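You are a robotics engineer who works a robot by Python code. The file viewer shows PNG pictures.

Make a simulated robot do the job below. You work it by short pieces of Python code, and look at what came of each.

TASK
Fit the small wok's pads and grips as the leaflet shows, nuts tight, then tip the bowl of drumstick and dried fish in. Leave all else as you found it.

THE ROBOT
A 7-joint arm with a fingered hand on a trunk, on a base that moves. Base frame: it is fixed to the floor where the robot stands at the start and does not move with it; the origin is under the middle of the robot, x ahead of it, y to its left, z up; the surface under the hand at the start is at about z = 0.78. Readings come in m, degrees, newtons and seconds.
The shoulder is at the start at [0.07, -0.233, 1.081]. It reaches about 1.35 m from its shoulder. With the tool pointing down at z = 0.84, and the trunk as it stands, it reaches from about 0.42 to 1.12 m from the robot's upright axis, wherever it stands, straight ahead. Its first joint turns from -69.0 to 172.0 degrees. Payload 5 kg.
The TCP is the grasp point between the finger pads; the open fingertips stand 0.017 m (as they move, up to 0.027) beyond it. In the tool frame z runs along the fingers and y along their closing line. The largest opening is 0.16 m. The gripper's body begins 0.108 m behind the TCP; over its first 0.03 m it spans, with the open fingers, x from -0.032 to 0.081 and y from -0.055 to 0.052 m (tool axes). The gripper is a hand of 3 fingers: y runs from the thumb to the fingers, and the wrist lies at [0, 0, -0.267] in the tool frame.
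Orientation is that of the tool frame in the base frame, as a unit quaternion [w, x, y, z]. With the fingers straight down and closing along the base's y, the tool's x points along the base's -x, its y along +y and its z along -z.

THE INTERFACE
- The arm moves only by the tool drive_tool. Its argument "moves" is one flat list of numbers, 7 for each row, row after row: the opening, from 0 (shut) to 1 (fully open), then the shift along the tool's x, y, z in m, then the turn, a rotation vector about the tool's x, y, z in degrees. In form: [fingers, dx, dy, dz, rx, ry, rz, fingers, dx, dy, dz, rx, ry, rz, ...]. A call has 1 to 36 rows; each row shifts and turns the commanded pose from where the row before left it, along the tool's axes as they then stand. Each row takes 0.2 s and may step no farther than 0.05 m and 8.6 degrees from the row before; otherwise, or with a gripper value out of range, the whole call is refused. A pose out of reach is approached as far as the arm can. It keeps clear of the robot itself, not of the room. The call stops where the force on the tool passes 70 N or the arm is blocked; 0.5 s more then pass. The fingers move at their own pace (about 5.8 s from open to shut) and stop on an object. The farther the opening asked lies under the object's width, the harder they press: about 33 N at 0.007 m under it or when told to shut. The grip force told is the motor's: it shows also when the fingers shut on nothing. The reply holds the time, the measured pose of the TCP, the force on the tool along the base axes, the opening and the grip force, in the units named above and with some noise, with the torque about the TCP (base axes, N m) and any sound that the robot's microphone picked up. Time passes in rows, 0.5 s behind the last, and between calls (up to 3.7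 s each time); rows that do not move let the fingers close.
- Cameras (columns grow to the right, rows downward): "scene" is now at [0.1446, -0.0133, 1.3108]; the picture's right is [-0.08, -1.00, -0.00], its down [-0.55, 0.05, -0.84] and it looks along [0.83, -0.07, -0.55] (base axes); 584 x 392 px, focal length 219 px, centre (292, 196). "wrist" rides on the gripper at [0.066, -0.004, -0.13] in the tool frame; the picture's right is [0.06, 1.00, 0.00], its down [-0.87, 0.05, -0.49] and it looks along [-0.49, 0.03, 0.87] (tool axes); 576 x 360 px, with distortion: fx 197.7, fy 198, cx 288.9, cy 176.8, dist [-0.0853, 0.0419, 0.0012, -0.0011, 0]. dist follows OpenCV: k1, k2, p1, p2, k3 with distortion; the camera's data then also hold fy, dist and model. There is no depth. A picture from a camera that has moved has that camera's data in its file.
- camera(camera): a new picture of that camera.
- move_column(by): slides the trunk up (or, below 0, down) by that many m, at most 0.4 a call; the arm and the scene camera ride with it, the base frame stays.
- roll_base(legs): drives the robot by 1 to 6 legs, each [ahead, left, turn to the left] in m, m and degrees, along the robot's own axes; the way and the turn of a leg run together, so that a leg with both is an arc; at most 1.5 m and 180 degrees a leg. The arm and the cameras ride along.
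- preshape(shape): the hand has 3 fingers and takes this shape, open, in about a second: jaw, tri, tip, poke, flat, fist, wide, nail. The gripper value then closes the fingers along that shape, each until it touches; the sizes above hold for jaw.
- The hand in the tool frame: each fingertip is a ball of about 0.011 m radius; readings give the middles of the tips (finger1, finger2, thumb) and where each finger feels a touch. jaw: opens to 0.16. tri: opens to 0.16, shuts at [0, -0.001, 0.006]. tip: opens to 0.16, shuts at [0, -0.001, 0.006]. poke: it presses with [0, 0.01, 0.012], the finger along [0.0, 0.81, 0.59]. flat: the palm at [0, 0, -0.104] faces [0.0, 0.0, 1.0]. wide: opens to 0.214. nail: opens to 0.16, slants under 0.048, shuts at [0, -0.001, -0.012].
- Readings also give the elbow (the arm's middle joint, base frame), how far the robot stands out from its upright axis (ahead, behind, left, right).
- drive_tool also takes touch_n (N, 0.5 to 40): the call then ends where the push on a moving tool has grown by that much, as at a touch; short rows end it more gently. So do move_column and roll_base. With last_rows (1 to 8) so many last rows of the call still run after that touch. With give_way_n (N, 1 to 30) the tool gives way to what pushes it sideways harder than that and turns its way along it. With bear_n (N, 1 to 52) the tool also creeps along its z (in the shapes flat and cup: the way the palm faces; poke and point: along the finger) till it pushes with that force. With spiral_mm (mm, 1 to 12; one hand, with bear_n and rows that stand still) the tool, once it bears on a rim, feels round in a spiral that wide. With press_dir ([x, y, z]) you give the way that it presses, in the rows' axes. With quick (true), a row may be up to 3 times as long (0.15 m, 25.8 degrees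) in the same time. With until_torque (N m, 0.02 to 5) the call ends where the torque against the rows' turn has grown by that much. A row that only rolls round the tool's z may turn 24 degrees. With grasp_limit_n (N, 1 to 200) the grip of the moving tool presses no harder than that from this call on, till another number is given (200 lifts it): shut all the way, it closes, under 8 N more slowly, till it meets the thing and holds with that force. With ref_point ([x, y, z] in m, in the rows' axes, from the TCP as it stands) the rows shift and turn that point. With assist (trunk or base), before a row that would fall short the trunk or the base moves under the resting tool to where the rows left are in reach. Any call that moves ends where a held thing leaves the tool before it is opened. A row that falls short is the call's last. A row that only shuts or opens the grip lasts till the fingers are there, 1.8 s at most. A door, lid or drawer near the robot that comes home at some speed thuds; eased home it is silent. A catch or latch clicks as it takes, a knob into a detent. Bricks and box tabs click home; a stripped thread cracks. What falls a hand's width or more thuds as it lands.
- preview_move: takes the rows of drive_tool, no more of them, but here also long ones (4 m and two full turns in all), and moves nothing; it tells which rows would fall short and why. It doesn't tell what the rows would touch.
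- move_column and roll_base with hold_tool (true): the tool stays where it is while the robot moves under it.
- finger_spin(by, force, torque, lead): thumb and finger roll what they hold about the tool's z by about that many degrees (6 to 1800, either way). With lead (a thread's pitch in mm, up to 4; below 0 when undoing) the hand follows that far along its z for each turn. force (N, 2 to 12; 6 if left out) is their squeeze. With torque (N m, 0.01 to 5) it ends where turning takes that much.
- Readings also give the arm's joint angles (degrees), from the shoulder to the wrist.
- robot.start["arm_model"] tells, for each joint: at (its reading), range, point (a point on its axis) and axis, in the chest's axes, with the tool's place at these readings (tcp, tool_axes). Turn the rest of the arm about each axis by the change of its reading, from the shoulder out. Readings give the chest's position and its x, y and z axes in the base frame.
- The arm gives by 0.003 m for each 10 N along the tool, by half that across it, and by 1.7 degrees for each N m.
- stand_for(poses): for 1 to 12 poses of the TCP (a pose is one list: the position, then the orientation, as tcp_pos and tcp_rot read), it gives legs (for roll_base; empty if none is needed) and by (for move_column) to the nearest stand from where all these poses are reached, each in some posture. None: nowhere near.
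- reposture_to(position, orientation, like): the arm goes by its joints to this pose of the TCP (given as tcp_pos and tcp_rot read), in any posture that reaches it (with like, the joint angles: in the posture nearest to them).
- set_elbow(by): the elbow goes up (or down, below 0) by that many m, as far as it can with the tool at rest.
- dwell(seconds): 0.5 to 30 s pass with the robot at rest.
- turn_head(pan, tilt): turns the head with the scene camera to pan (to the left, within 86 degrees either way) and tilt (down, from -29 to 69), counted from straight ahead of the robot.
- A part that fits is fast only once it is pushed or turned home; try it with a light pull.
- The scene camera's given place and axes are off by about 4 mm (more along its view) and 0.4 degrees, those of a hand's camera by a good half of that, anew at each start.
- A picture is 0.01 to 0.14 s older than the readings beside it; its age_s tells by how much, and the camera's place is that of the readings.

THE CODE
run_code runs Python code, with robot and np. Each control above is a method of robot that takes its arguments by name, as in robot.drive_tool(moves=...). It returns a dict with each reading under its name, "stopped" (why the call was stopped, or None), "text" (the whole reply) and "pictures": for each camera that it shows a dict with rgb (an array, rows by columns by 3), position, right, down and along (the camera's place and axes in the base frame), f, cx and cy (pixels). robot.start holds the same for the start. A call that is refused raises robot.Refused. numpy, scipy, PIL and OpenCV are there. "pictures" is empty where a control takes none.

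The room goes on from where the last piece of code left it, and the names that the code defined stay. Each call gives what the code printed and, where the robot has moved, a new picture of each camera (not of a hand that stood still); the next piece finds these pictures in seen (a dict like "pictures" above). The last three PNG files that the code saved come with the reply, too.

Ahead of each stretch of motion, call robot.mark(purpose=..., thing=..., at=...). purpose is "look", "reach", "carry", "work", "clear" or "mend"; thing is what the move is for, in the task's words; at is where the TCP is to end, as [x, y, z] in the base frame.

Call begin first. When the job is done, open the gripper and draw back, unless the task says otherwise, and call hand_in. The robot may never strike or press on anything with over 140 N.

Request:
begin()

```text
The code runs in /workdir/runs/start0.
t: 0.0
tcp_pos: [0.6241, -0.3056, 0.9197]
tcp_rot: [-0.001, 0.0, 1.0, 0.0]
force: [0.3, 0.8, -0.8]
wrist_torque: [0.01, 0.0, -0.01]
width: 0.1598
gripper_force: 0.1
shape: jaw
fingertips: [[0.0145, 0.0901, 0.0068], [-0.0152, 0.09, 0.007], [-0.0005, -0.0924, 0.0045]]
joint angles: [129.3, 51.6, -114.7, 122.5, -83.7, 23.4, 66.9]
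elbow: [0.3714, -0.6486, 1.3053]
trunk travel left (down, up): [-0.471, 0.469]
robot x, y, heading: [0.0011, 0.001, -0.1]
stands out: [0.684, 0.28, 0.28, 0.75]
chest position: [0.0041, -0.0055, 1.0804]
chest axes: [[1.0, 0.0, -0.0036], [0.0, 1.0, 0.0046], [0.0036, -0.0046, 1.0]]
head pan, tilt: [-4.6, 33.0]
at 0 s; pictures: scene, wrist
```

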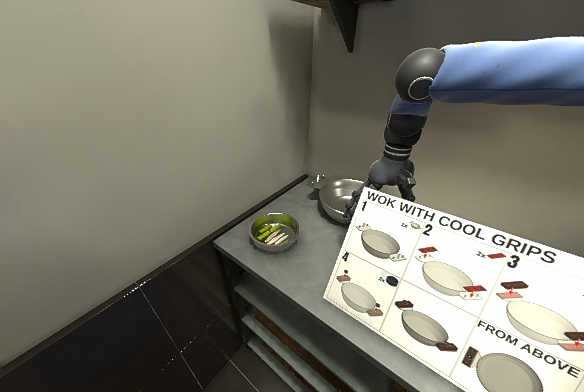

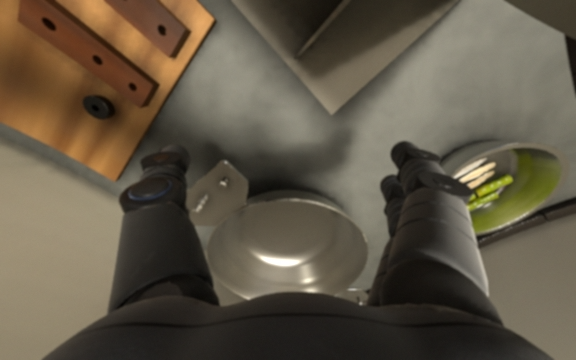

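```python
import numpy as np, cv2
from PIL import Image
s=robot.start
print(s.keys())
print(s['arm_model'])
for k,p in s['pictures'].items():
    print(k,{a:b for a,b in p.items() if a!='rgb'}, p['rgb'].shape)
im=Image.fromarray(s['pictures']['scene']['rgb'])
im.crop((310,170,584,392)).resize((274*5,222*5),Image.LANCZOS).save('a.png')
im=Image.fromarray(s['pictures']['wrist']['rgb'])
im.resize((576*3,360*3),Image.LANCZOS).save('b.png')
```

```text
dict_keys(['stopped', 'text', 't', 'tcp_pos', 'tcp_rot', 'force', 'wrist_torque', 'width', 'gripper_force', 'shape', 'fingertips', 'joint angles', 'elbow', 'trunk travel left (down, up)', 'robot x, y, heading', 'stands out', 'chest position', 'chest axes', 'head pan, tilt', 'pictures', 'arm_model'])
{'at': [129.34, 51.64, -114.68, 122.46, -83.74, 23.43, 66.9], 'range': [[-66.0, 170.0], [-23.0, 147.0], [-147.0, 147.0], [2.0, 144.0], [-84.0, 84.0], [-115.0, 115.0], [-172.0, 172.0]], 'point': [[0.0661, -0.1403, 0.0014], [0.0661, -0.2283, 0.0018], [0.1467, -0.3601, 0.069], [0.3655, -0.6464, 0.2306], [0.5801, -0.2797, 0.2013], [0.6151, -0.2952, 0.1152], [0.6154, -0.2956, 0.0602]], 'axis': [[0.0, -1.0, 0.0046], [0.6367, -0.0035, -0.7711], [0.4785, -0.7824, 0.3987], [-0.326, 0.2632, 0.908], [0.8413, -0.3572, 0.4057], [0.393, 0.9195, -0.0054], [0.006, -0.0084, -0.9999]], 'slides': [False, False, False, False, False, False, False], 'tcp': [0.6167, -0.2974, -0.1515], 'tool_axes': [[-1.0, 0.0006, -0.006], [0.0007, 1.0, -0.0084], [0.006, -0.0084, -0.9999]]}
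scene {'position': array([ 0.1446, -0.0133,  1.3108]), 'right': array([-0.0809, -0.9967, -0.0043]), 'down': array([-0.5459,  0.0479, -0.8365]), 'along': array([ 0.834 , -0.0653, -0.5479]), 'f': 218.7, 'cx': 292.0, 'cy': 196.0, 'age_s': 0.109} (392, 584, 3)
wrist {'position': array([ 0.557 , -0.3109,  1.051 ]), 'right': array([-0.0625,  0.9981,  0.0016]), 'down': array([0.8693, 0.0536, 0.4914]), 'along': array([ 0.4904,  0.032 , -0.8709]), 'f': 197.7, 'cx': 288.9, 'cy': 176.8, 'fy': 198.0, 'dist': array([-0.0853,  0.0419,  0.0012, -0.0011,  0.    ]), 'model': 'radial', 'age_s': 0.095} (360, 576, 3)
at 0 s; pictures: a.png, b.png
```

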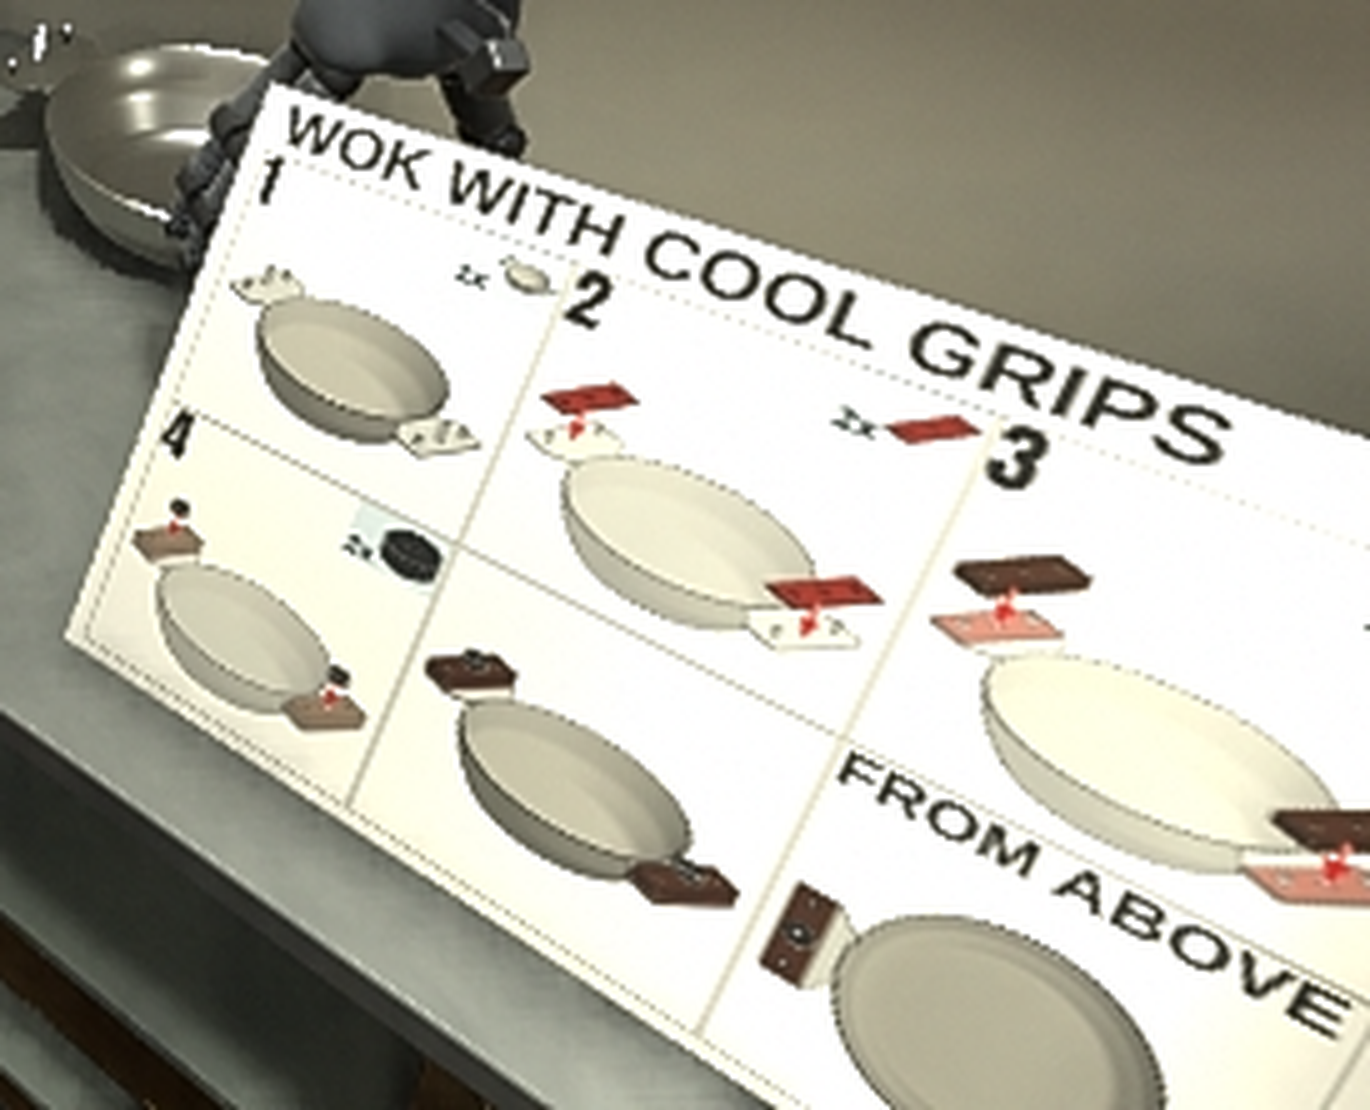

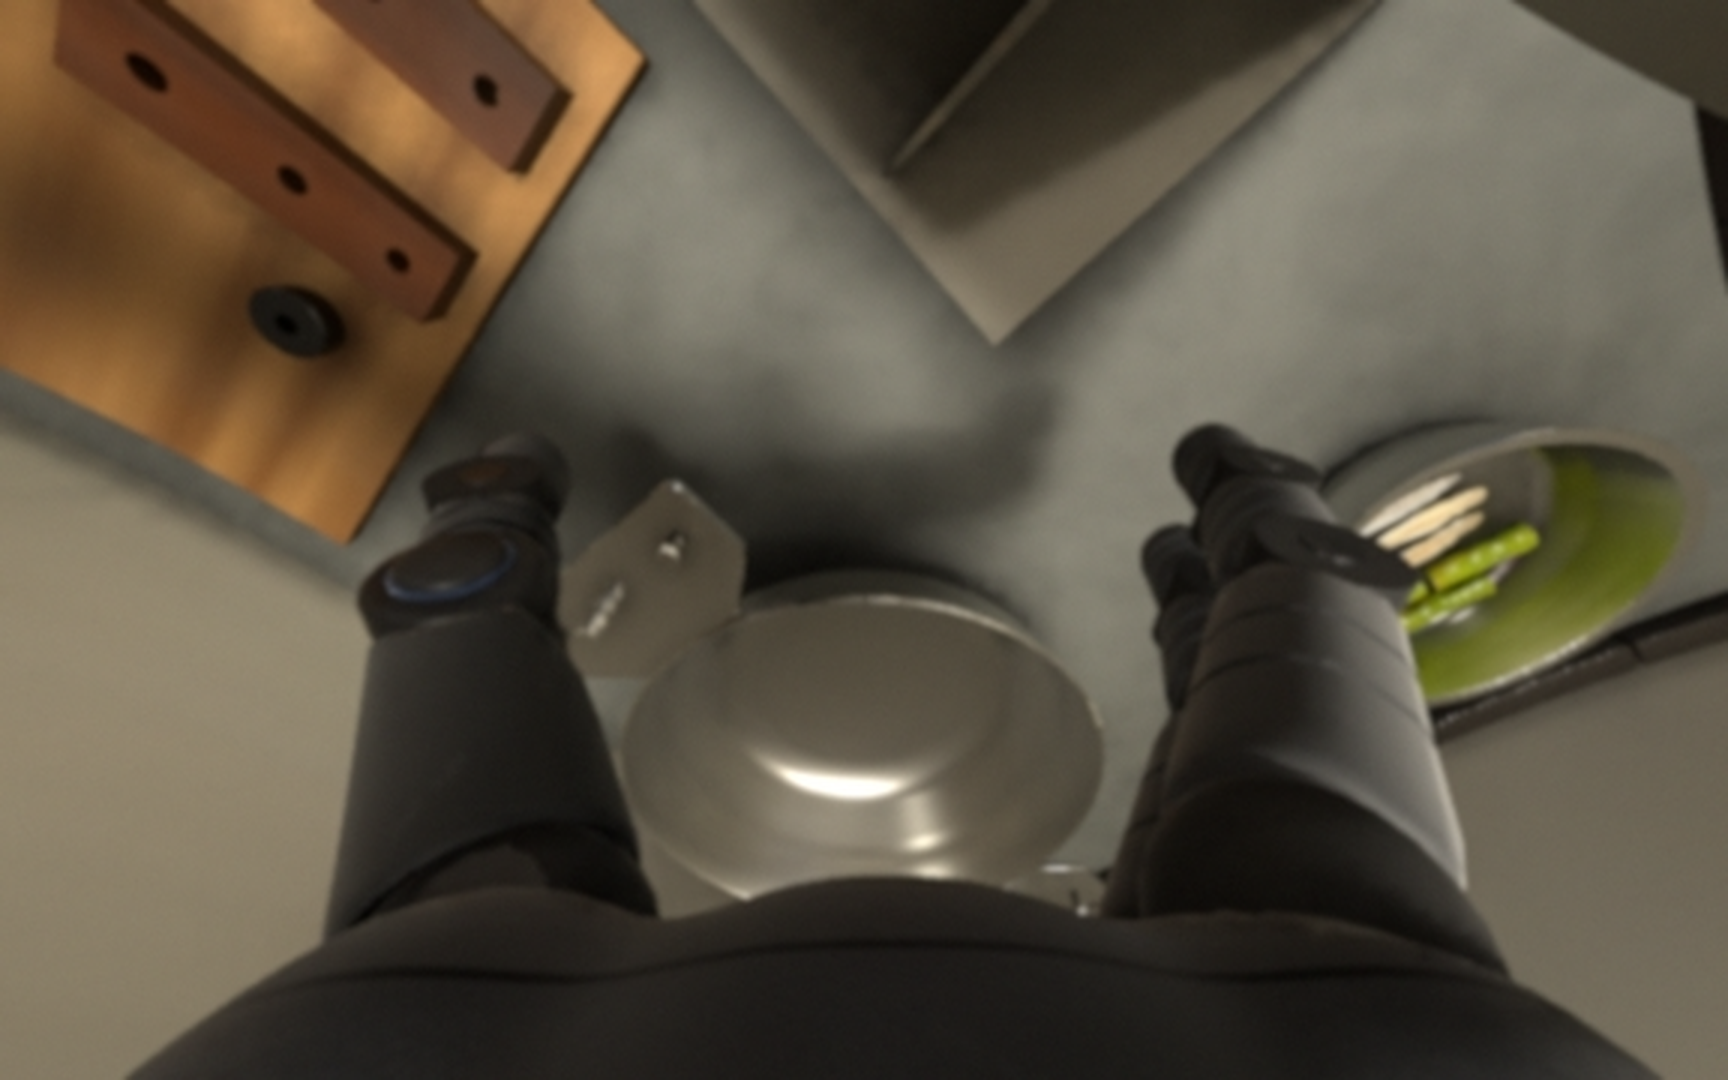

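```python
robot.mark(purpose="look", thing="leaflet and parts", at=[0.624,-0.306,0.92])
r=robot.turn_head(pan=-45, tilt=38)
print(r['text'])
p=r['pictures']['scene'] if 'scene' in r['pictures'] else robot.camera(camera='scene')['pictures']['scene']
P={'s0':s['pictures']['scene'],'w0':s['pictures']['wrist'],'s1':p}
Image.fromarray(p['rgb']).resize((584*3,392*3),Image.LANCZOS).save('a.png')
```

```text
t: 1.5
tcp_pos: [0.6242, -0.3056, 0.9192]
tcp_rot: [-0.001, 0.0, 1.0, 0.001]
force: [0.5, -0.1, -1.0]
wrist_torque: [0.0, -0.01, -0.01]
width: 0.1598
gripper_force: 0.1
shape: jaw
fingertips: [[0.0145, 0.0901, 0.0068], [-0.0152, 0.09, 0.007], [-0.0005, -0.0924, 0.0045]]
joint angles: [129.3, 51.7, -114.7, 122.4, -83.7, 23.4, 66.9]
elbow: [0.3714, -0.6486, 1.3053]
trunk travel left (down, up): [-0.471, 0.469]
robot x, y, heading: [0.0011, 0.001, -0.1]
stands out: [0.684, 0.28, 0.28, 0.75]
chest position: [0.0041, -0.0056, 1.0804]
chest axes: [[1.0, 0.0, -0.0036], [0.0, 1.0, 0.0046], [0.0036, -0.0046, 1.0]]
head pan, tilt: [-45.0, 37.9]
at 1 s; pictures: scene, wrist, a.png
```

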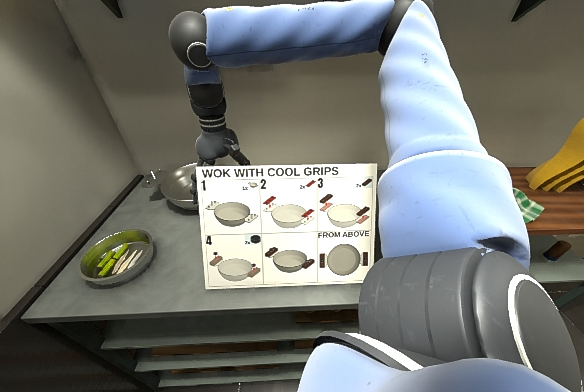

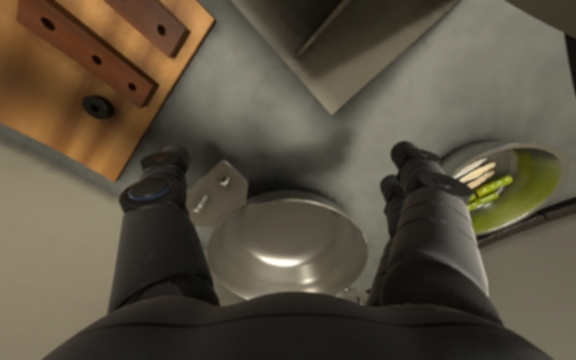

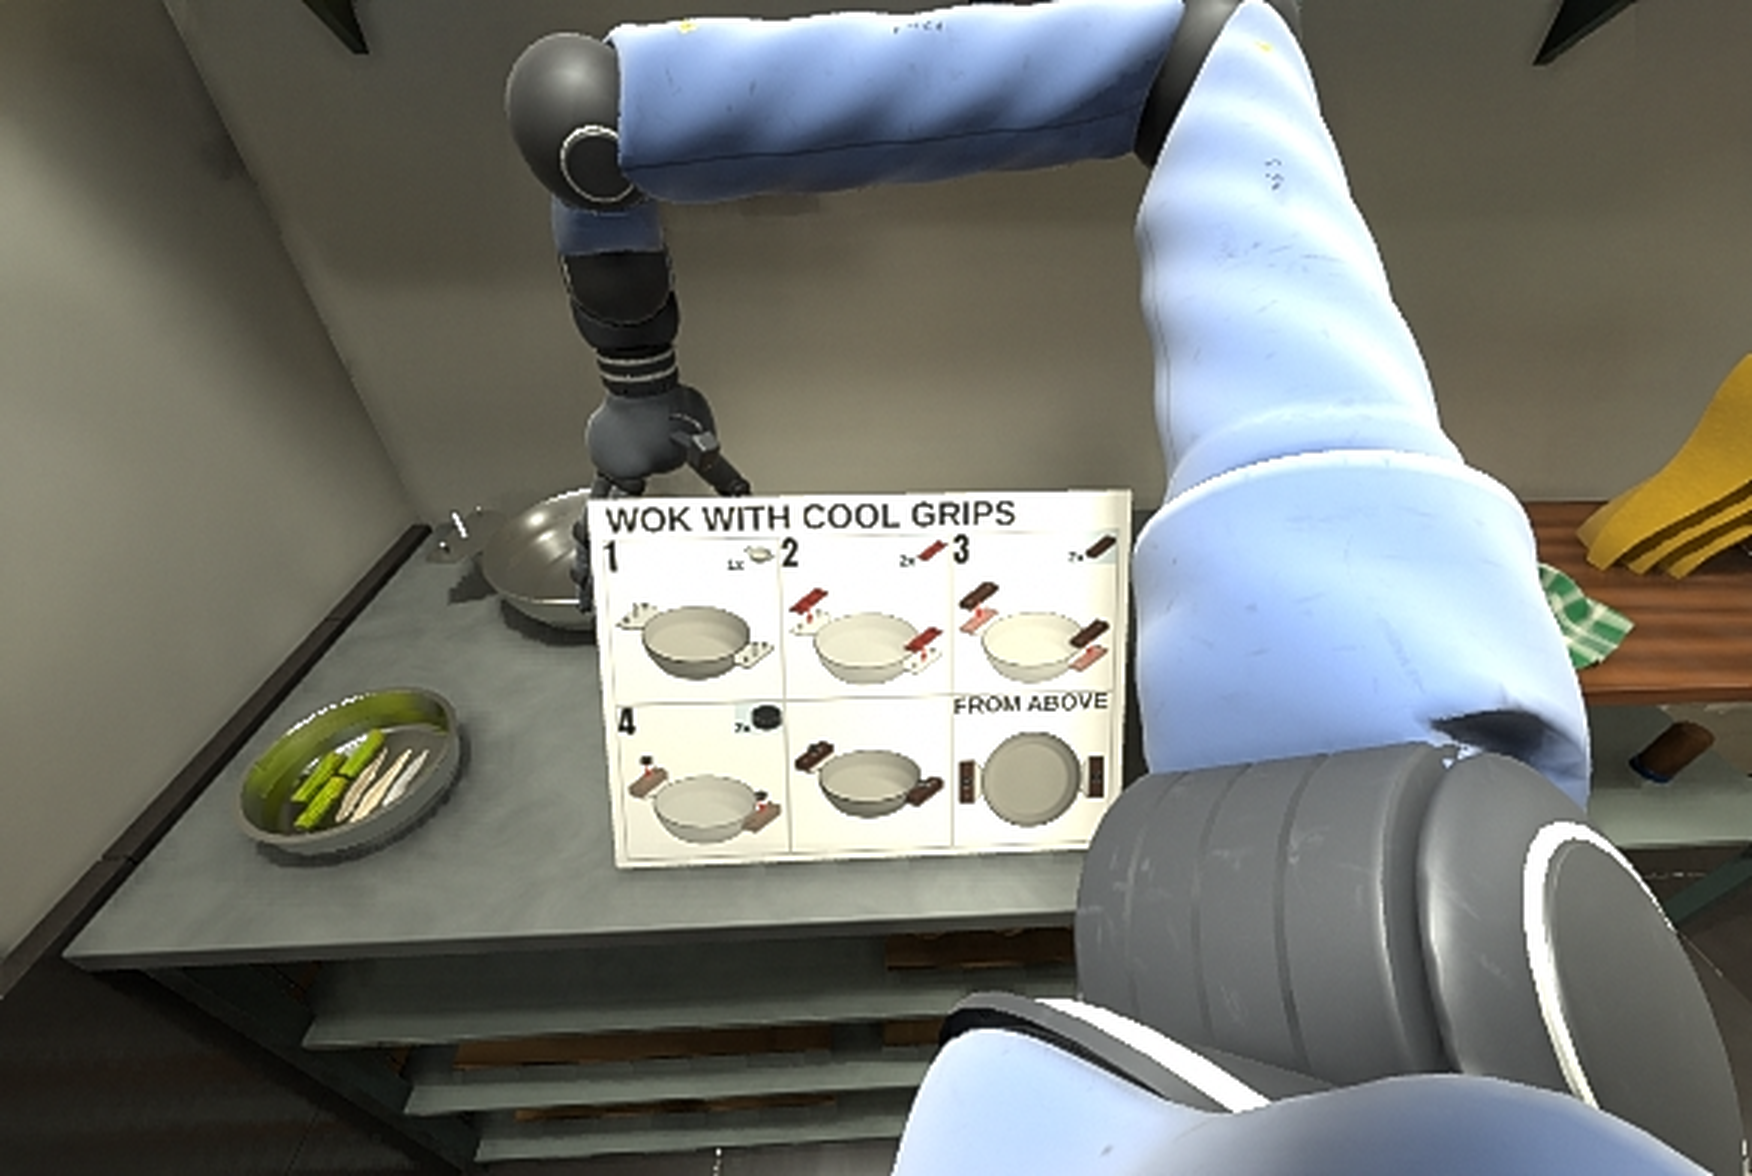

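```python
from scipy.spatial.transform import Rotation as Rot
def snap(cam,n=4):
    ps=[robot.camera(camera=cam)['pictures'][cam] for _ in range(n)]
    p=dict(ps[-1]); p['rgb']=np.clip(np.mean([q['rgb'].astype(float) for q in ps],0)+.5,0,255).astype(np.uint8)
    for k in ('position','right','down','along'): p[k]=np.mean([q[k] for q in ps],0)
    return p
def Kof(p): return np.array([[p['f'],0,p['cx']],[0,p.get('fy',p['f']),p['cy']],[0,0,1.]])
def ray(p,u,v):
    x=cv2.undistortPointsIter(np.array([[[u,v]]],float),Kof(p),np.array(p.get('dist',np.zeros(5)),float),None,None,(3,100,1e-9))[0,0]
    d=p['right']*x[0]+p['down']*x[1]+p['along']; return d/np.linalg.norm(d)
def onz(p,u,v,z):
    d=ray(p,u,v); return p['position']+d*(z-p['position'][2])/d[2]
def proj(p,X):
    X=np.atleast_2d(np.array(X,float))-p['position']
    c=np.stack([X@p['right'],X@p['down'],X@p['along']],-1)
    x=c[...,0]/c[...,2]; y=c[...,1]/c[...,2]
    k1,k2,p1,p2,k3=p.get('dist',np.zeros(5)); r2=x*x+y*y
    f=1+k1*r2+k2*r2*r2+k3*r2**3
    xd=x*f+2*p1*x*y+p2*(r2+2*x*x); yd=y*f+p1*(r2+2*y*y)+2*p2*x*y
    uv=np.stack([p['f']*xd+p['cx'],p.get('fy',p['f'])*yd+p['cy']],-1)
    uv[c[...,2]<=0.005]=-1e4
    return uv
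def tri(obs):
    A=np.zeros((3,3));b=np.zeros(3)
    for p,u,v in obs:
        d=ray(p,u,v);M=np.eye(3)-np.outer(d,d);A+=M;b+=M@p['position']
    X=np.linalg.solve(A,b)
    return X,[np.round(proj(p,X)[0]-[u,v],1) for p,u,v in obs]
def crop(p,x0,y0,x1,y1,k,name,grid=10,gain=1.0,marks=None,gamma=1.0):
    a=p['rgb'][y0:y1,x0:x1].astype(float)
    a=np.clip(255*(a*gain/255)**gamma,0,255).astype(np.uint8)
    a=cv2.resize(a,None,fx=k,fy=k,interpolation=cv2.INTER_CUBIC)
    if grid:
        for x in range((x0//grid+1)*grid,x1,grid):
            X=int((x-x0+.5)*k); cv2.line(a,(X,0),(X,8),(0,255,255),1); cv2.putText(a,str(x),(X-12,20),0,0.38,(0,255,255),1)
            for y in range((y0//grid+1)*grid,y1,grid):
                cv2.circle(a,(X,int((y-y0+.5)*k)),1,(0,255,255),-1)
        for y in range((y0//grid+1)*grid,y1,grid):
            Y=int((y-y0+.5)*k); cv2.line(a,(0,Y),(8,Y),(0,255,255),1); cv2.putText(a,str(y),(10,Y+4),0,0.38,(0,255,255),1)
    if marks is not None:
        for u,v in marks: cv2.drawMarker(a,(int(round((u-x0+.5)*k)),int(round((v-y0+.5)*k))),(255,0,255),cv2.MARKER_CROSS,7,1)
    Image.fromarray(a).save(name)
def ortho(p,c,half,z,res,name=None,ang=0,grid=0.05,gain=1.,gamma=1.,marks=None):
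    # top view: picture up = +x (turned by ang), left = +y
    n=int(2*half/res); g=(np.arange(n)-n/2+.5)*res
    U,V=np.meshgrid(g,g); ca,sa=np.cos(np.radians(ang)),np.sin(np.radians(ang))
    ex=np.array([ca,sa]); ey=np.array([-sa,ca])
    XY=np.array(c[:2])-V[...,None]*ex-U[...,None]*ey
    X=np.concatenate([XY,np.full(U.shape+(1,),z)],-1)
    uv=proj(p,X.reshape(-1,3)).reshape(n,n,2).astype(np.float32)
    a=cv2.remap(p['rgb'],uv[...,0],uv[...,1],cv2.INTER_CUBIC)
    a=np.clip(255*(a.astype(float)*gain/255)**gamma,0,255).astype(np.uint8)
    def px(q):
        d=np.array(q[:2])-np.array(c[:2]); return (int(round(-d@ey/res+n/2-.5)),int(round(-d@ex/res+n/2-.5)))
    if grid:
        for x in np.arange(np.floor((c[0]-1.5*half)/grid),np.ceil((c[0]+1.5*half)/grid))*grid:
            for y in np.arange(np.floor((c[1]-1.5*half)/grid),np.ceil((c[1]+1.5*half)/grid))*grid:
                q=px([x,y]); cv2.circle(a,q,2,(0,255,255),-1)
                if round(x/grid)%2==0 and round(y/grid)%2==0: cv2.putText(a,'%.2f,%.2f'%(x,y),(q[0]+3,q[1]-3),0,0.35,(0,255,255),1)
    if marks is not None:
        for m in marks: cv2.drawMarker(a,px(m),(255,0,255),cv2.MARKER_CROSS,9,1)
    if name: Image.fromarray(a).save(name)
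    return a
np.set_printoptions(precision=4,suppress=True,linewidth=150)
P['s1']=snap('scene',6); P['w1']=snap('wrist',6)
crop(P['s1'],190,158,382,294,8,'a.png',grid=0)
ortho(P['w1'],[0.58,-0.33],0.45,0.78,0.0008,'b.png')
ortho(P['s1'],[0.58,-0.33],0.6,0.78,0.0011,'c.png')
print({k:v for k,v in P['s1'].items() if k!='rgb'})
```

```text
{'position': array([ 0.1165, -0.0677,  1.303 ]), 'right': array([-0.7065, -0.7077, -0.0007]), 'down': array([-0.4379,  0.4379, -0.7852]), 'along': array([ 0.556 , -0.5544, -0.6193]), 'f': 218.7, 'cx': 292.0, 'cy': 196.0, 'age_s': 0.118}
at 1 s; pictures: a.png, b.png, c.png
```

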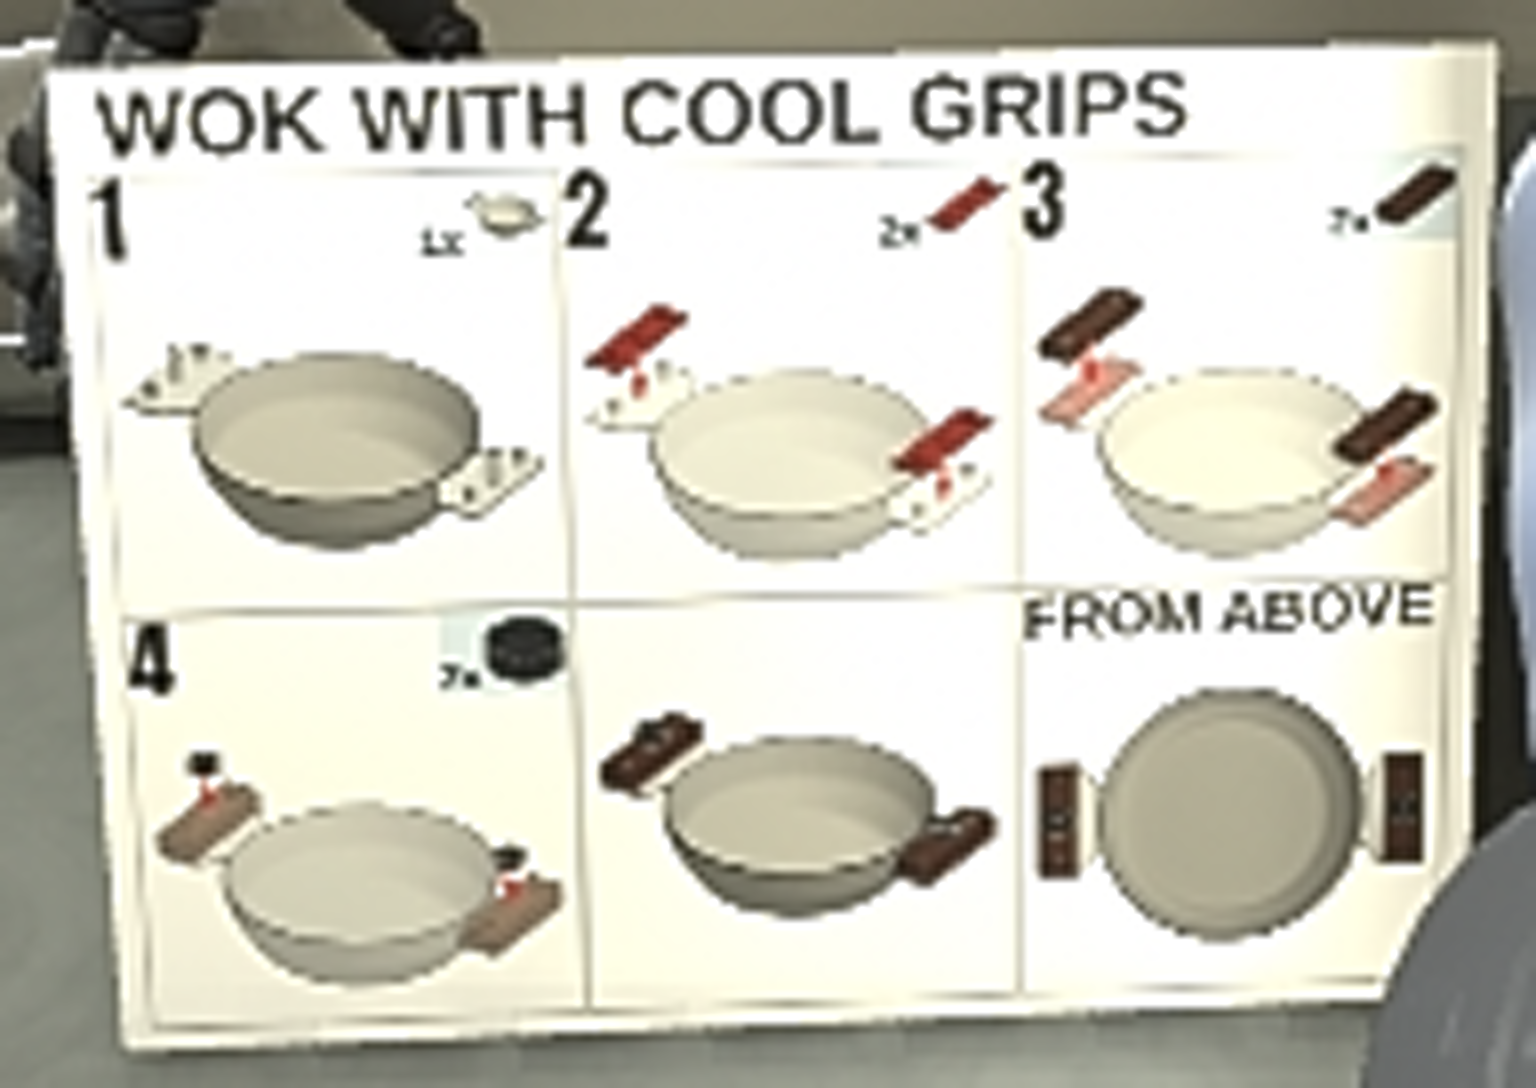

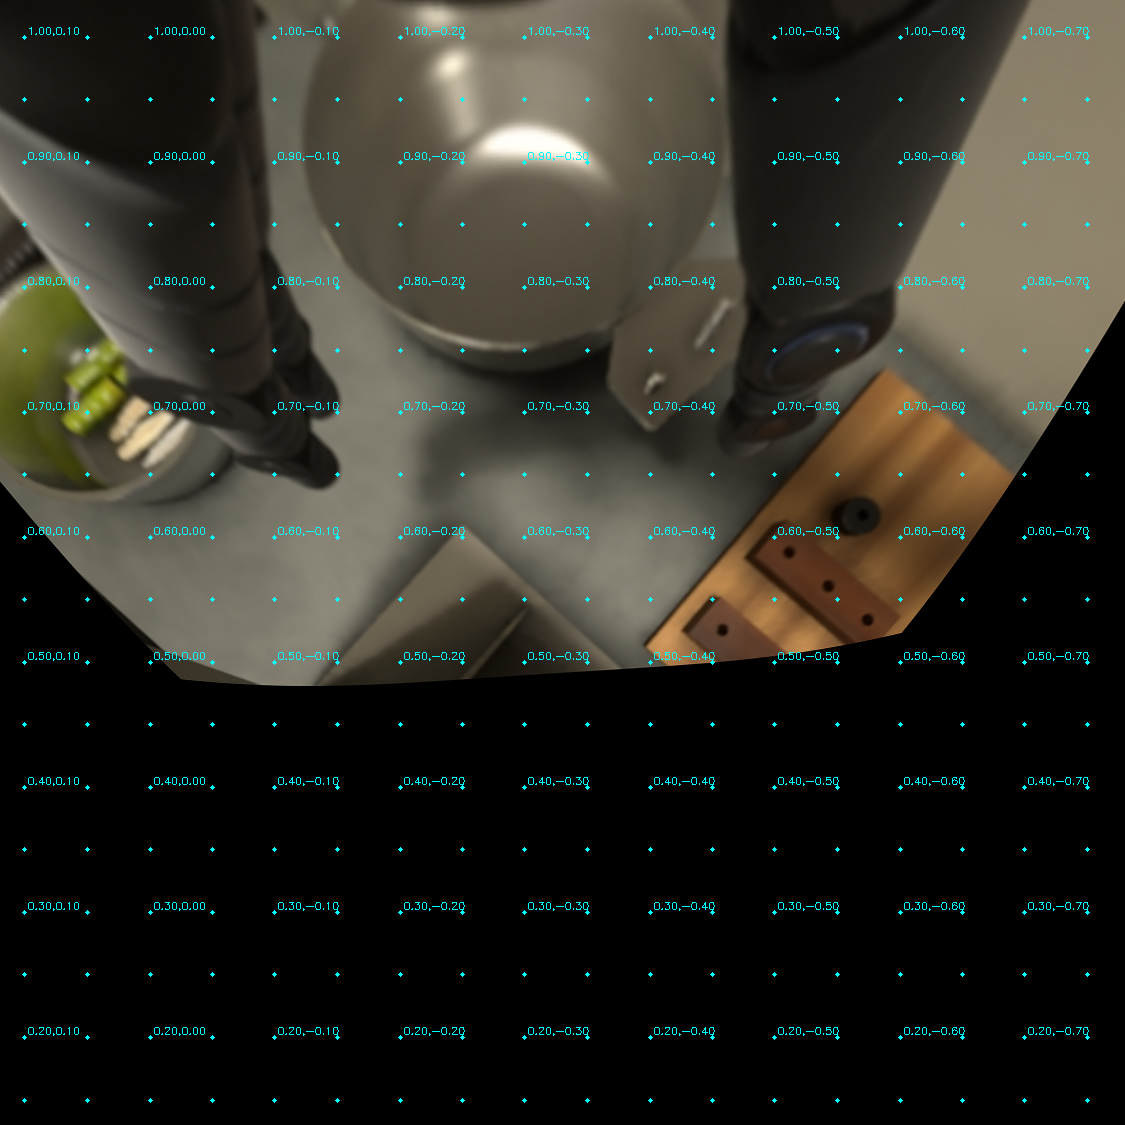

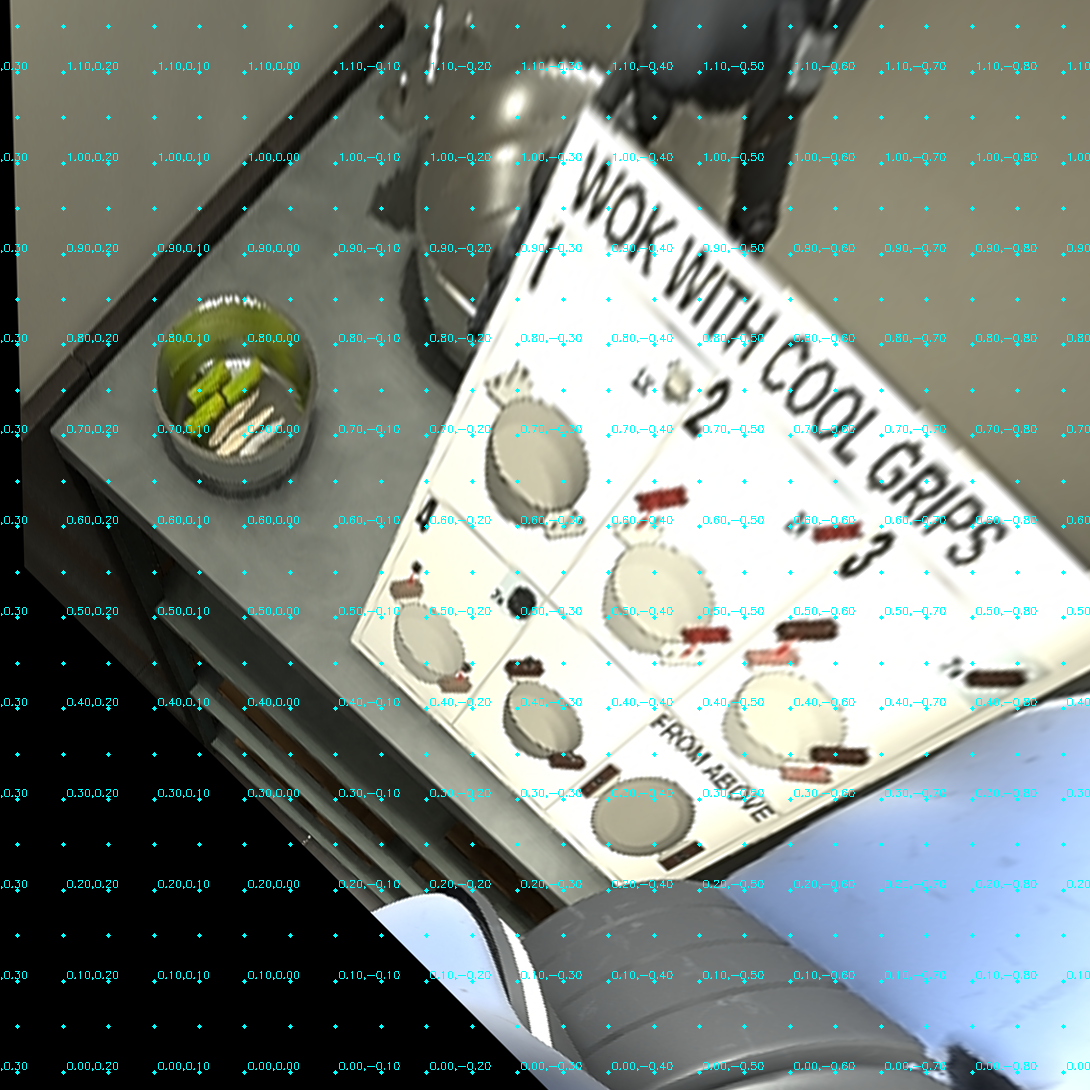

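```python
from scipy.optimize import least_squares
p=P['s1']
a=onz(p,22,318.5,0.78); b=onz(p,357,303.5,0.78)
print(a,b,np.degrees(np.arctan2(*(a-b)[[1,0]])))
TA=np.degrees(np.arctan2(*(a-b)[[1,0]]))-90
eu=np.array([np.cos(np.radians(TA)),np.sin(np.radians(TA)),0]); ev=np.array([-eu[1],eu[0],0]); ez=np.array([0,0,1.])
def T(X): X=np.array(X); return np.stack([X@eu,X@ev,X@ez],-1)
def B(u,v,z): return u*eu+v*ev+z*ez
print('TA',TA,'front',T(a),T(b),'back-left',T(onz(p,143,175,0.78)))
# leaflet rectangle
def leaf(x):
    u,v,yaw,tilt,w,h=x
    o=B(u,v,0.783); e1=-(np.cos(yaw)*ev-np.sin(yaw)*eu); n=np.cos(yaw)*eu+np.sin(yaw)*ev
    e2=np.sin(tilt)*n+np.cos(tilt)*ez
    return o,o+h*e2,o+w*e1+h*e2,o+w*e1
def dl(q,a,b):
    d=(b-a)/np.linalg.norm(b-a); return (q[0]-a[0])*d[1]-(q[1]-a[1])*d[0]
def res(x):
    c=leaf(x); q=proj(P['s1'],c); q0=proj(P['s0'],c)
    return np.r_[q[0]-[205.2,289],q[1]-[195.3,166.2],q[2]-[376.8,162.8],dl([373.8,259],q[2],q[3]),dl([362,282.6],q[0],q[3]),q0[0]-[322.5,297],q0[1]-[363.6,186],dl([583.5,257],q0[1],q0[2])]
f=least_squares(res,[0.43,0.22,0,0.5,0.43,0.3]); print(f.x,f.fun); LEAF=np.array(leaf(f.x)); print(T(LEAF))
print('tcp',T(r['tcp_pos']),'cam',T(P['w1']['position']))
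print(proj(P['w1'],[LEAF[0]+(LEAF[1]-LEAF[0])*t for t in np.linspace(0,1,11)]))
crop(P['s0'],270,0,430,70,6,'a.png',gain=2.5)
crop(P['s0'],240,160,380,260,9,'b.png',gain=1.3)
crop(P['s1'],70,155,210,295,8,'c.png',gain=1.3)
```

```text
[0.7011 0.2113 0.78  ] [ 0.1845 -0.3535  0.78  ] 47.5542955971688
TA -42.4457044028312 front [0.3748 0.6291 0.78  ] [ 0.3748 -0.1363  0.78  ] back-left [0.9725 0.6486 0.78  ]
[ 0.4245  0.2308 -0.0002  0.5265  0.4219  0.3022] [ 0.7415  0.3993  0.376   0.8999  0.0352  0.1895  0.033   0.3493 -0.1825 -0.8288 -0.3605 -0.5014 -0.5281]
[[ 0.4245  0.2308  0.783 ]
 [ 0.5764  0.2308  1.0442]
 [ 0.5763 -0.1911  1.0442]
 [ 0.4244 -0.1911  0.783 ]]
tcp [0.6669 0.1958 0.9192] cam [0.6211 0.1466 1.0506]
[[  488.1764   -21.0419]
 [  496.4858   -16.8582]
 [  506.8126   -11.8449]
 [  520.0357    -5.7329]
 [  537.6695     1.873 ]
 [  562.6058    11.5767]
 [  601.2579    24.362 ]
 [  671.4546    42.1301]
 [  844.0276    71.4204]
 [ 1634.7539   185.7667]
 [16305.6686  4175.1799]]
at 1 s; pictures: a.png, b.png, c.png
```

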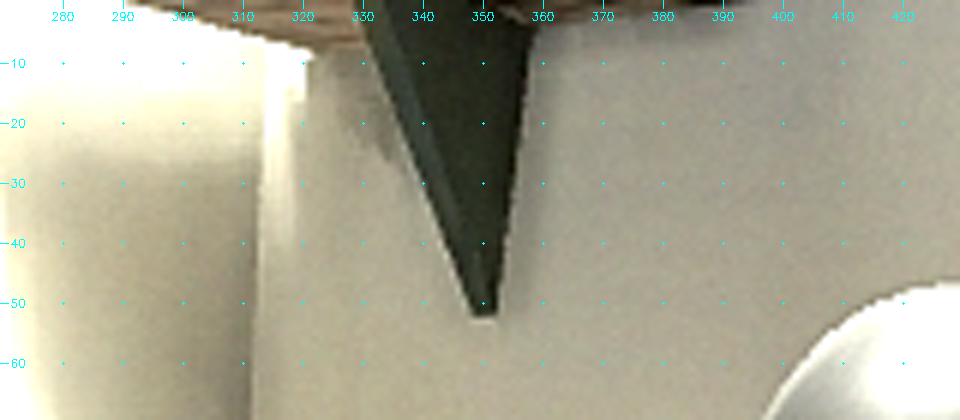

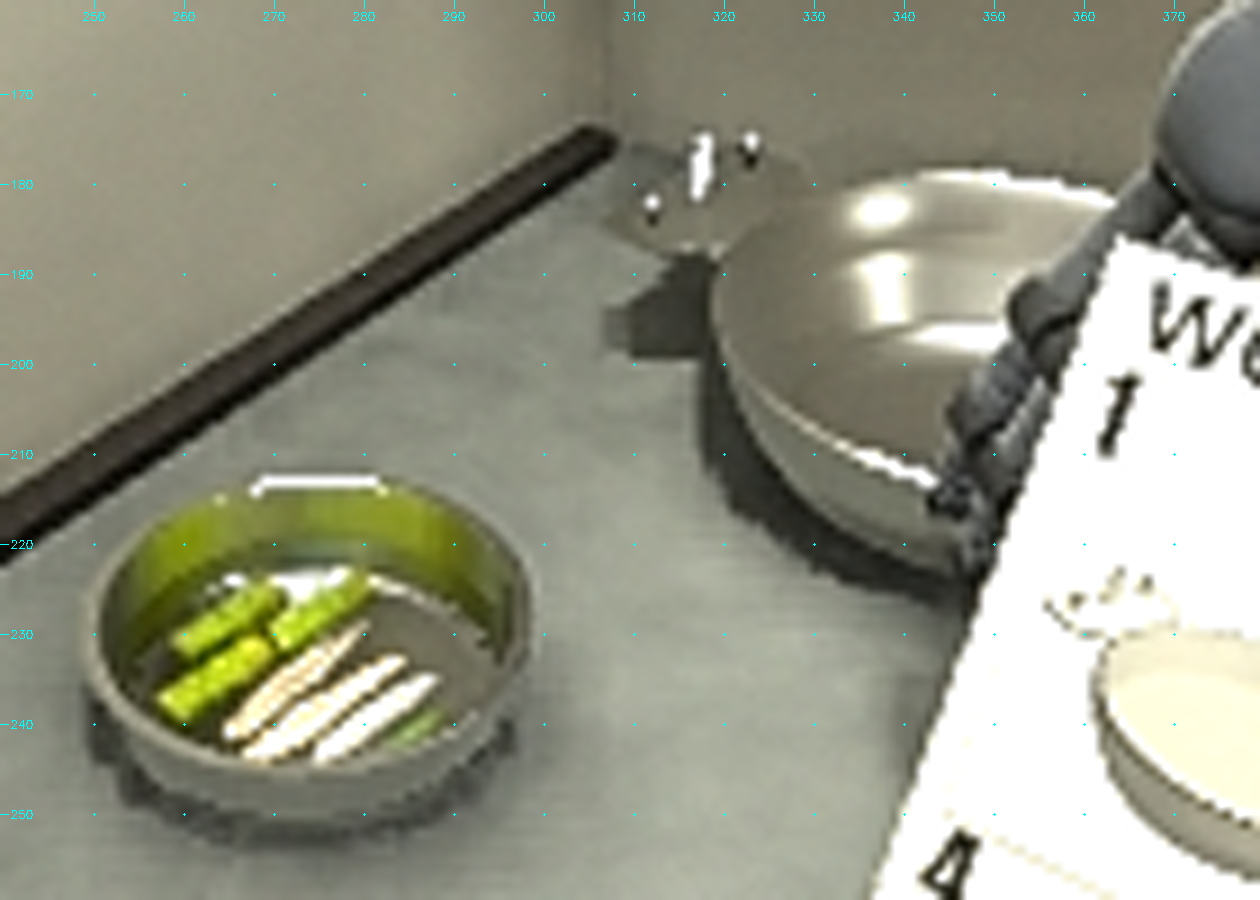

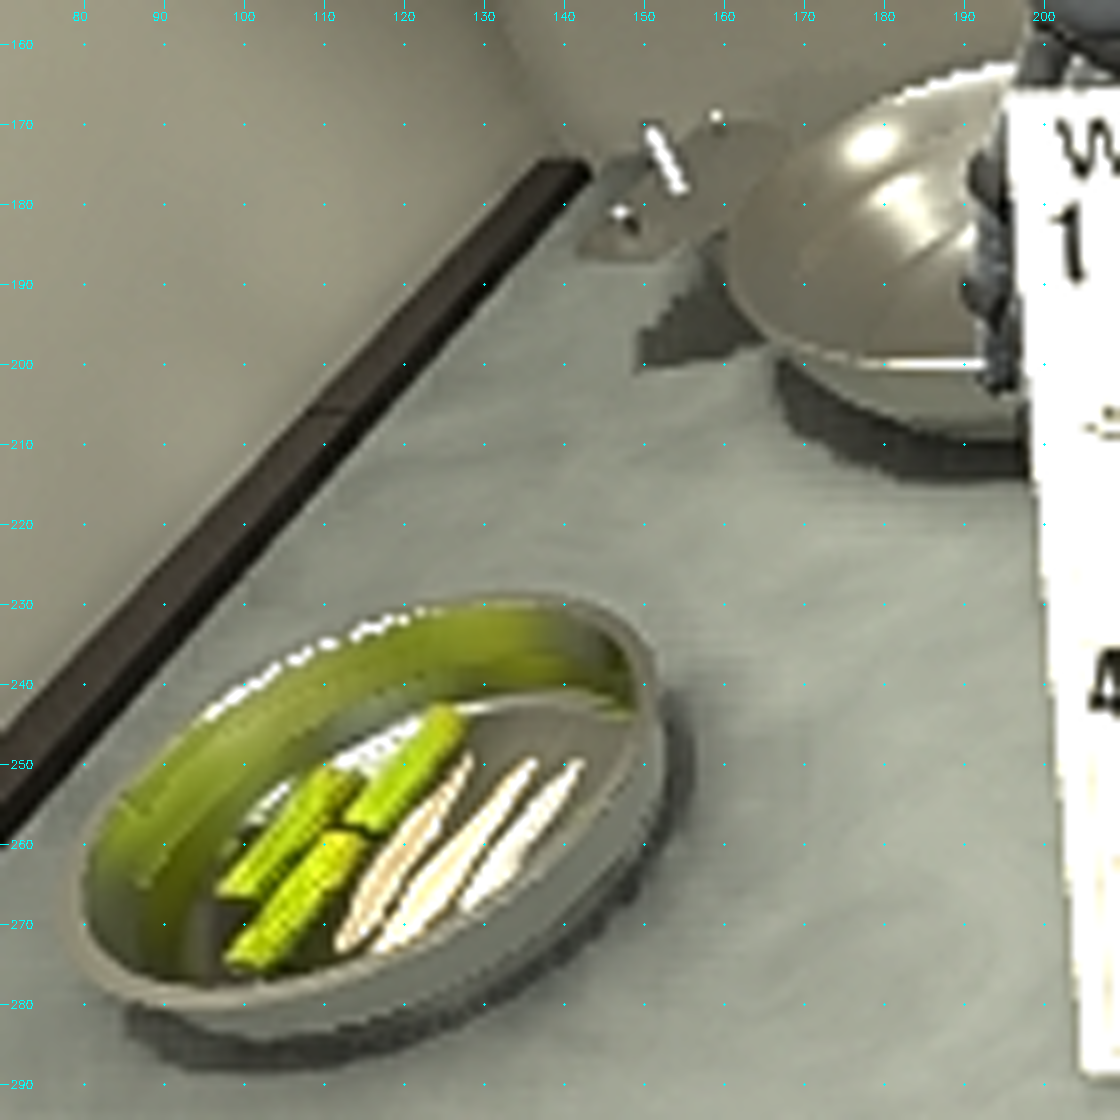

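```python
def onu(p,u,v,U):
    d=ray(p,u,v); return p['position']+d*(U-p['position']@eu)/(d@eu)
print('shelf',T(onu(P['s0'],322,8,0.98)),T(onu(P['s0'],390,1,0.98)),'bracket',T(onu(P['s0'],350,52,0.98)),T(onu(P['s1'],121,17,0.98)),T(onu(P['s1'],513,21,0.98)))
AM=s['arm_model']
def fk(q,cp,ca=np.eye(3)):
    R=np.eye(3);t=np.zeros(3);pts=[]
    for i in range(7):
        a=np.array(AM['axis'][i]);a/=np.linalg.norm(a);pt=np.array(AM['point'][i])
        pts.append(R@pt+t)
        Ri=Rot.from_rotvec(a*np.radians(q[i]-AM['at'][i])).as_matrix()
        t=R@(pt-Ri@pt)+t;R=R@Ri
    C=np.array(ca).T;cp=np.array(cp)
    return cp+C@(R@AM['tcp']+t),C@R@np.array(AM['tool_axes']).T,np.array(pts)@C.T+cp
def Rq(q): return Rot.from_quat([q[1],q[2],q[3],q[0]]).as_matrix()
def qR(R): q=Rot.from_matrix(R).as_quat(); return [q[3],q[0],q[1],q[2]]
def Rd(a):  # tool down, tool x at angle a (deg) from the table's u axis
    x=np.cos(np.radians(a))*eu+np.sin(np.radians(a))*ev; z=-ez; return np.stack([x,np.cross(z,x),z],1)
print(fk(r['joint angles'],r['chest position'],r['chest axes']))
lo,hi=np.array(AM['range']).T
def ik(X,R,cp,j5=-83,q0=None):
    q0=np.array(AM['at'] if q0 is None else q0,float)
    def e(q):
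        x,Rr,_=fk(q,cp); return np.r_[(x-X)*100,Rot.from_matrix(Rr@R.T).as_rotvec()*30,(q[4]-j5)*0.002]
    f=least_squares(e,np.clip(q0,lo+.1,hi-.1),bounds=(lo,hi)); return f.x,np.abs(f.fun[:6]).max()
for dz in (0,0.15,0.3):
    cp=np.array(r['chest position'])+[0,0,dz]
    for nm,X,a in [('now',B(.667,.196,.92),222),('board',B(.78,-.2,.92),270),('boardlow',B(.7,-.2,.8),270),('grip',B(.7,-.02,.8),270),('near',B(.8,.18,.85),180),('far',B(.8,.5,.85),180),('farhi',B(.8,.5,.92),180),('bowl',B(.5,.45,.82),180)]:
        q,e=ik(X,Rd(a),cp); pts=fk(q,cp)[2]
        print(dz,nm,np.round(q),round(e,2),'elbow',T(pts[3]).round(2),'w',T(pts[4]).round(2))
```

```text
shelf [0.98   0.6234 1.4427] [0.98   0.3869 1.4389] bracket [0.98   0.4967 1.3122] [0.98   0.4927 1.3183] [ 0.98   -0.703   1.3087]
(array([ 0.6207, -0.3027,  0.9249]), array([[-1.    ,  0.0023,  0.0024],
       [ 0.0023,  1.    , -0.0026],
       [-0.0024, -0.0026, -1.    ]]), array([[ 0.0702, -0.1459,  1.0809],
       [ 0.0702, -0.2339,  1.0809],
       [ 0.151 , -0.3661,  1.1471],
       [ 0.3703, -0.6535,  1.3062],
       [ 0.5854, -0.287 ,  1.278 ],
       [ 0.6201, -0.302 ,  1.1916],
       [ 0.6202, -0.3021,  1.1366]]))
0 now [ 129.   52. -115.  122.  -83.   23.   67.] 0.0 elbow [ 0.71 -0.23  1.31] w [0.63 0.18 1.27]
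0 board [ 151.   76. -147.  113.  -84.   14.  -16.] 14.73 elbow [ 0.65 -0.45  1.21] w [ 0.81 -0.06  1.2 ]
0 boardlow [ 46. 108. -45. 132. -83.  10. -17.] 0.0 elbow [ 0.51 -0.58  1.2 ] w [ 0.68 -0.19  1.16]
0 grip [ 146.   75. -144.  131.  -83.   10.    3.] 0.0 elbow [ 0.66 -0.44  1.2 ] w [ 0.68 -0.02  1.16]
0 near [ 120.   55. -118.  107.  -83.   16.   91.] 0.0 elbow [ 0.73 -0.24  1.25] w [0.77 0.18 1.21]
0 far [ 108.   23. -110.   72.  -83.   20.   89.] 0.0 elbow [0.71 0.08 1.24] w [0.77 0.5  1.2 ]
0 farhi [ 115.   21. -116.   70.  -83.   28.   88.] 0.0 elbow [0.69 0.08 1.3 ] w [0.76 0.5  1.27]
0 bowl [105.  23. -98. 111. -83.  13. 130.] 0.0 elbow [0.71 0.08 1.22] w [0.48 0.44 1.18]
0.15 now [ 107.   55. -106.  123.  -83.    7.   68.] 0.0 elbow [ 0.76 -0.22  1.33] w [0.66 0.19 1.28]
0.15 board [ 141.   85. -147.  113.  -84.    3.  -22.] 8.43 elbow [ 0.64 -0.49  1.27] w [ 0.83 -0.11  1.22]
0.15 boardlow [  96.  101. -106.  128.  -83.   -7.  -21.] 0.0 elbow [ 0.53 -0.59  1.22] w [ 0.71 -0.2   1.16]
0.15 grip [ 82.  80. -92. 128. -83.  -7.  -1.] 0.0 elbow [ 0.68 -0.44  1.22] w [ 0.71 -0.02  1.16]
0.15 near [  96.   58. -101.  106.  -83.    2.   90.] 0.0 elbow [ 0.76 -0.24  1.26] w [0.8  0.18 1.21]
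0.15 far [  93.   25. -100.   70.  -83.    6.   88.] 0.0 elbow [0.73 0.08 1.26] w [0.79 0.5  1.21]
0.15 farhi [ 100.   24. -105.   72.  -83.   13.   89.] 0.0 elbow [0.73 0.08 1.32] w [0.78 0.5  1.28]
0.15 bowl [ 90.  23. -97. 108. -83.  -2. 127.] 0.0 elbow [0.73 0.09 1.23] w [0.5  0.45 1.18]
0.3 now [ 82.  55. -94. 119. -83.  -8.  63.] 0.0 elbow [ 0.76 -0.21  1.34] w [0.68 0.2  1.28]
0.3 board [ 121.   98. -130.  116.  -83.   -8.  -29.] 0.0 elbow [ 0.56 -0.56  1.34] w [ 0.79 -0.21  1.28]
0.3 boardlow [ 119.   99. -147.  120.  -67.  -17.  -28.] 0.0 elbow [ 0.56 -0.57  1.33] w [ 0.72 -0.21  1.16]
0.3 grip [ 26.  72. -44. 118. -83. -22. -10.] 0.0 elbow [ 0.65 -0.44  1.22] w [ 0.73 -0.03  1.15]
0.3 near [ 69.  56. -81.  99. -83. -12.  84.] 0.0 elbow [ 0.75 -0.24  1.27] w [0.82 0.18 1.21]
0.3 far [ 77.  23. -86.  62. -83. -10.  81.] 0.0 elbow [0.72 0.09 1.27] w [0.82 0.5  1.21]
0.3 farhi [ 85.  24. -93.  67. -83.  -2.  85.] 0.0 elbow [0.73 0.08 1.33] w [0.8  0.5  1.28]
0.3 bowl [ 74.  23. -93. 100. -83. -16. 120.] 0.0 elbow [0.71 0.09 1.24] w [0.52 0.46 1.18]
at 1 s; pictures: none, as the robot has not moved
```

```python
def show(r,full=False):
    global last
    last=r
    R=Rq(r['tcp_rot']); x=T(R[:,0])
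    print('t',r['t'],'stop',r['stopped'],'| uvz',T(r['tcp_pos']).round(4),'yaw %.1f'%(np.degrees(np.arctan2(x[1],x[0]))%360),'z-axis',T(R[:,2]).round(3),'| F',T(r['force']).round(1),'M',T(r['wrist_torque']).round(2),'w',r['width'],'gf',r['gripper_force'])
    print('   q',r['joint angles'],'elbow',T(r['elbow']).round(2),'chest z',r['chest position'][2])
    std={'t','tcp_pos','tcp_rot','force','wrist_torque','width','gripper_force','shape','joint angles','elbow','trunk travel left (down, up)','robot x, y, heading','stands out','chest position','chest axes','head pan, tilt'}
    for l in r['text'].split('\n'):
        if full or l.split(':')[0] not in std: print('   ',l)
robot.mark(purpose="look", thing="wok and parts behind the leaflet", at=[0.624,-0.306,0.92])
r=robot.move_column(by=0.24,hold_tool=True); show(r)
P['s2']=snap('scene',4)
crop(P['s2'],60,140,400,360,5,'a.png',grid=20)
```

```text
t 4.3 stop the arm was blocked (no touch is felt); the commanded pose is now the measured one | uvz [0.6656 0.194  0.918 ] yaw 222.2 z-axis [-0.004 -0.004 -1.   ] | F [-0.4  1.1 -0.7] M [-0.01 -0.01  0.  ] w 0.1599 gf 0.1
   q [119.0, 52.3, -118.8, 124.4, -76.2, 11.4, 69.1] elbow [ 0.74 -0.21  1.37] chest z 1.2102
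    fingertips: [[0.0149, 0.0897, 0.0059], [-0.0151, 0.0897, 0.0066], [-0.0005, -0.0924, 0.0045]]
    the forearm leant on something, up to 40 N
    stops so far: 1
    stopped: the arm was blocked (no touch is felt); the commanded pose is now the measured one
at 4 s; pictures: scene, wrist, a.png
```

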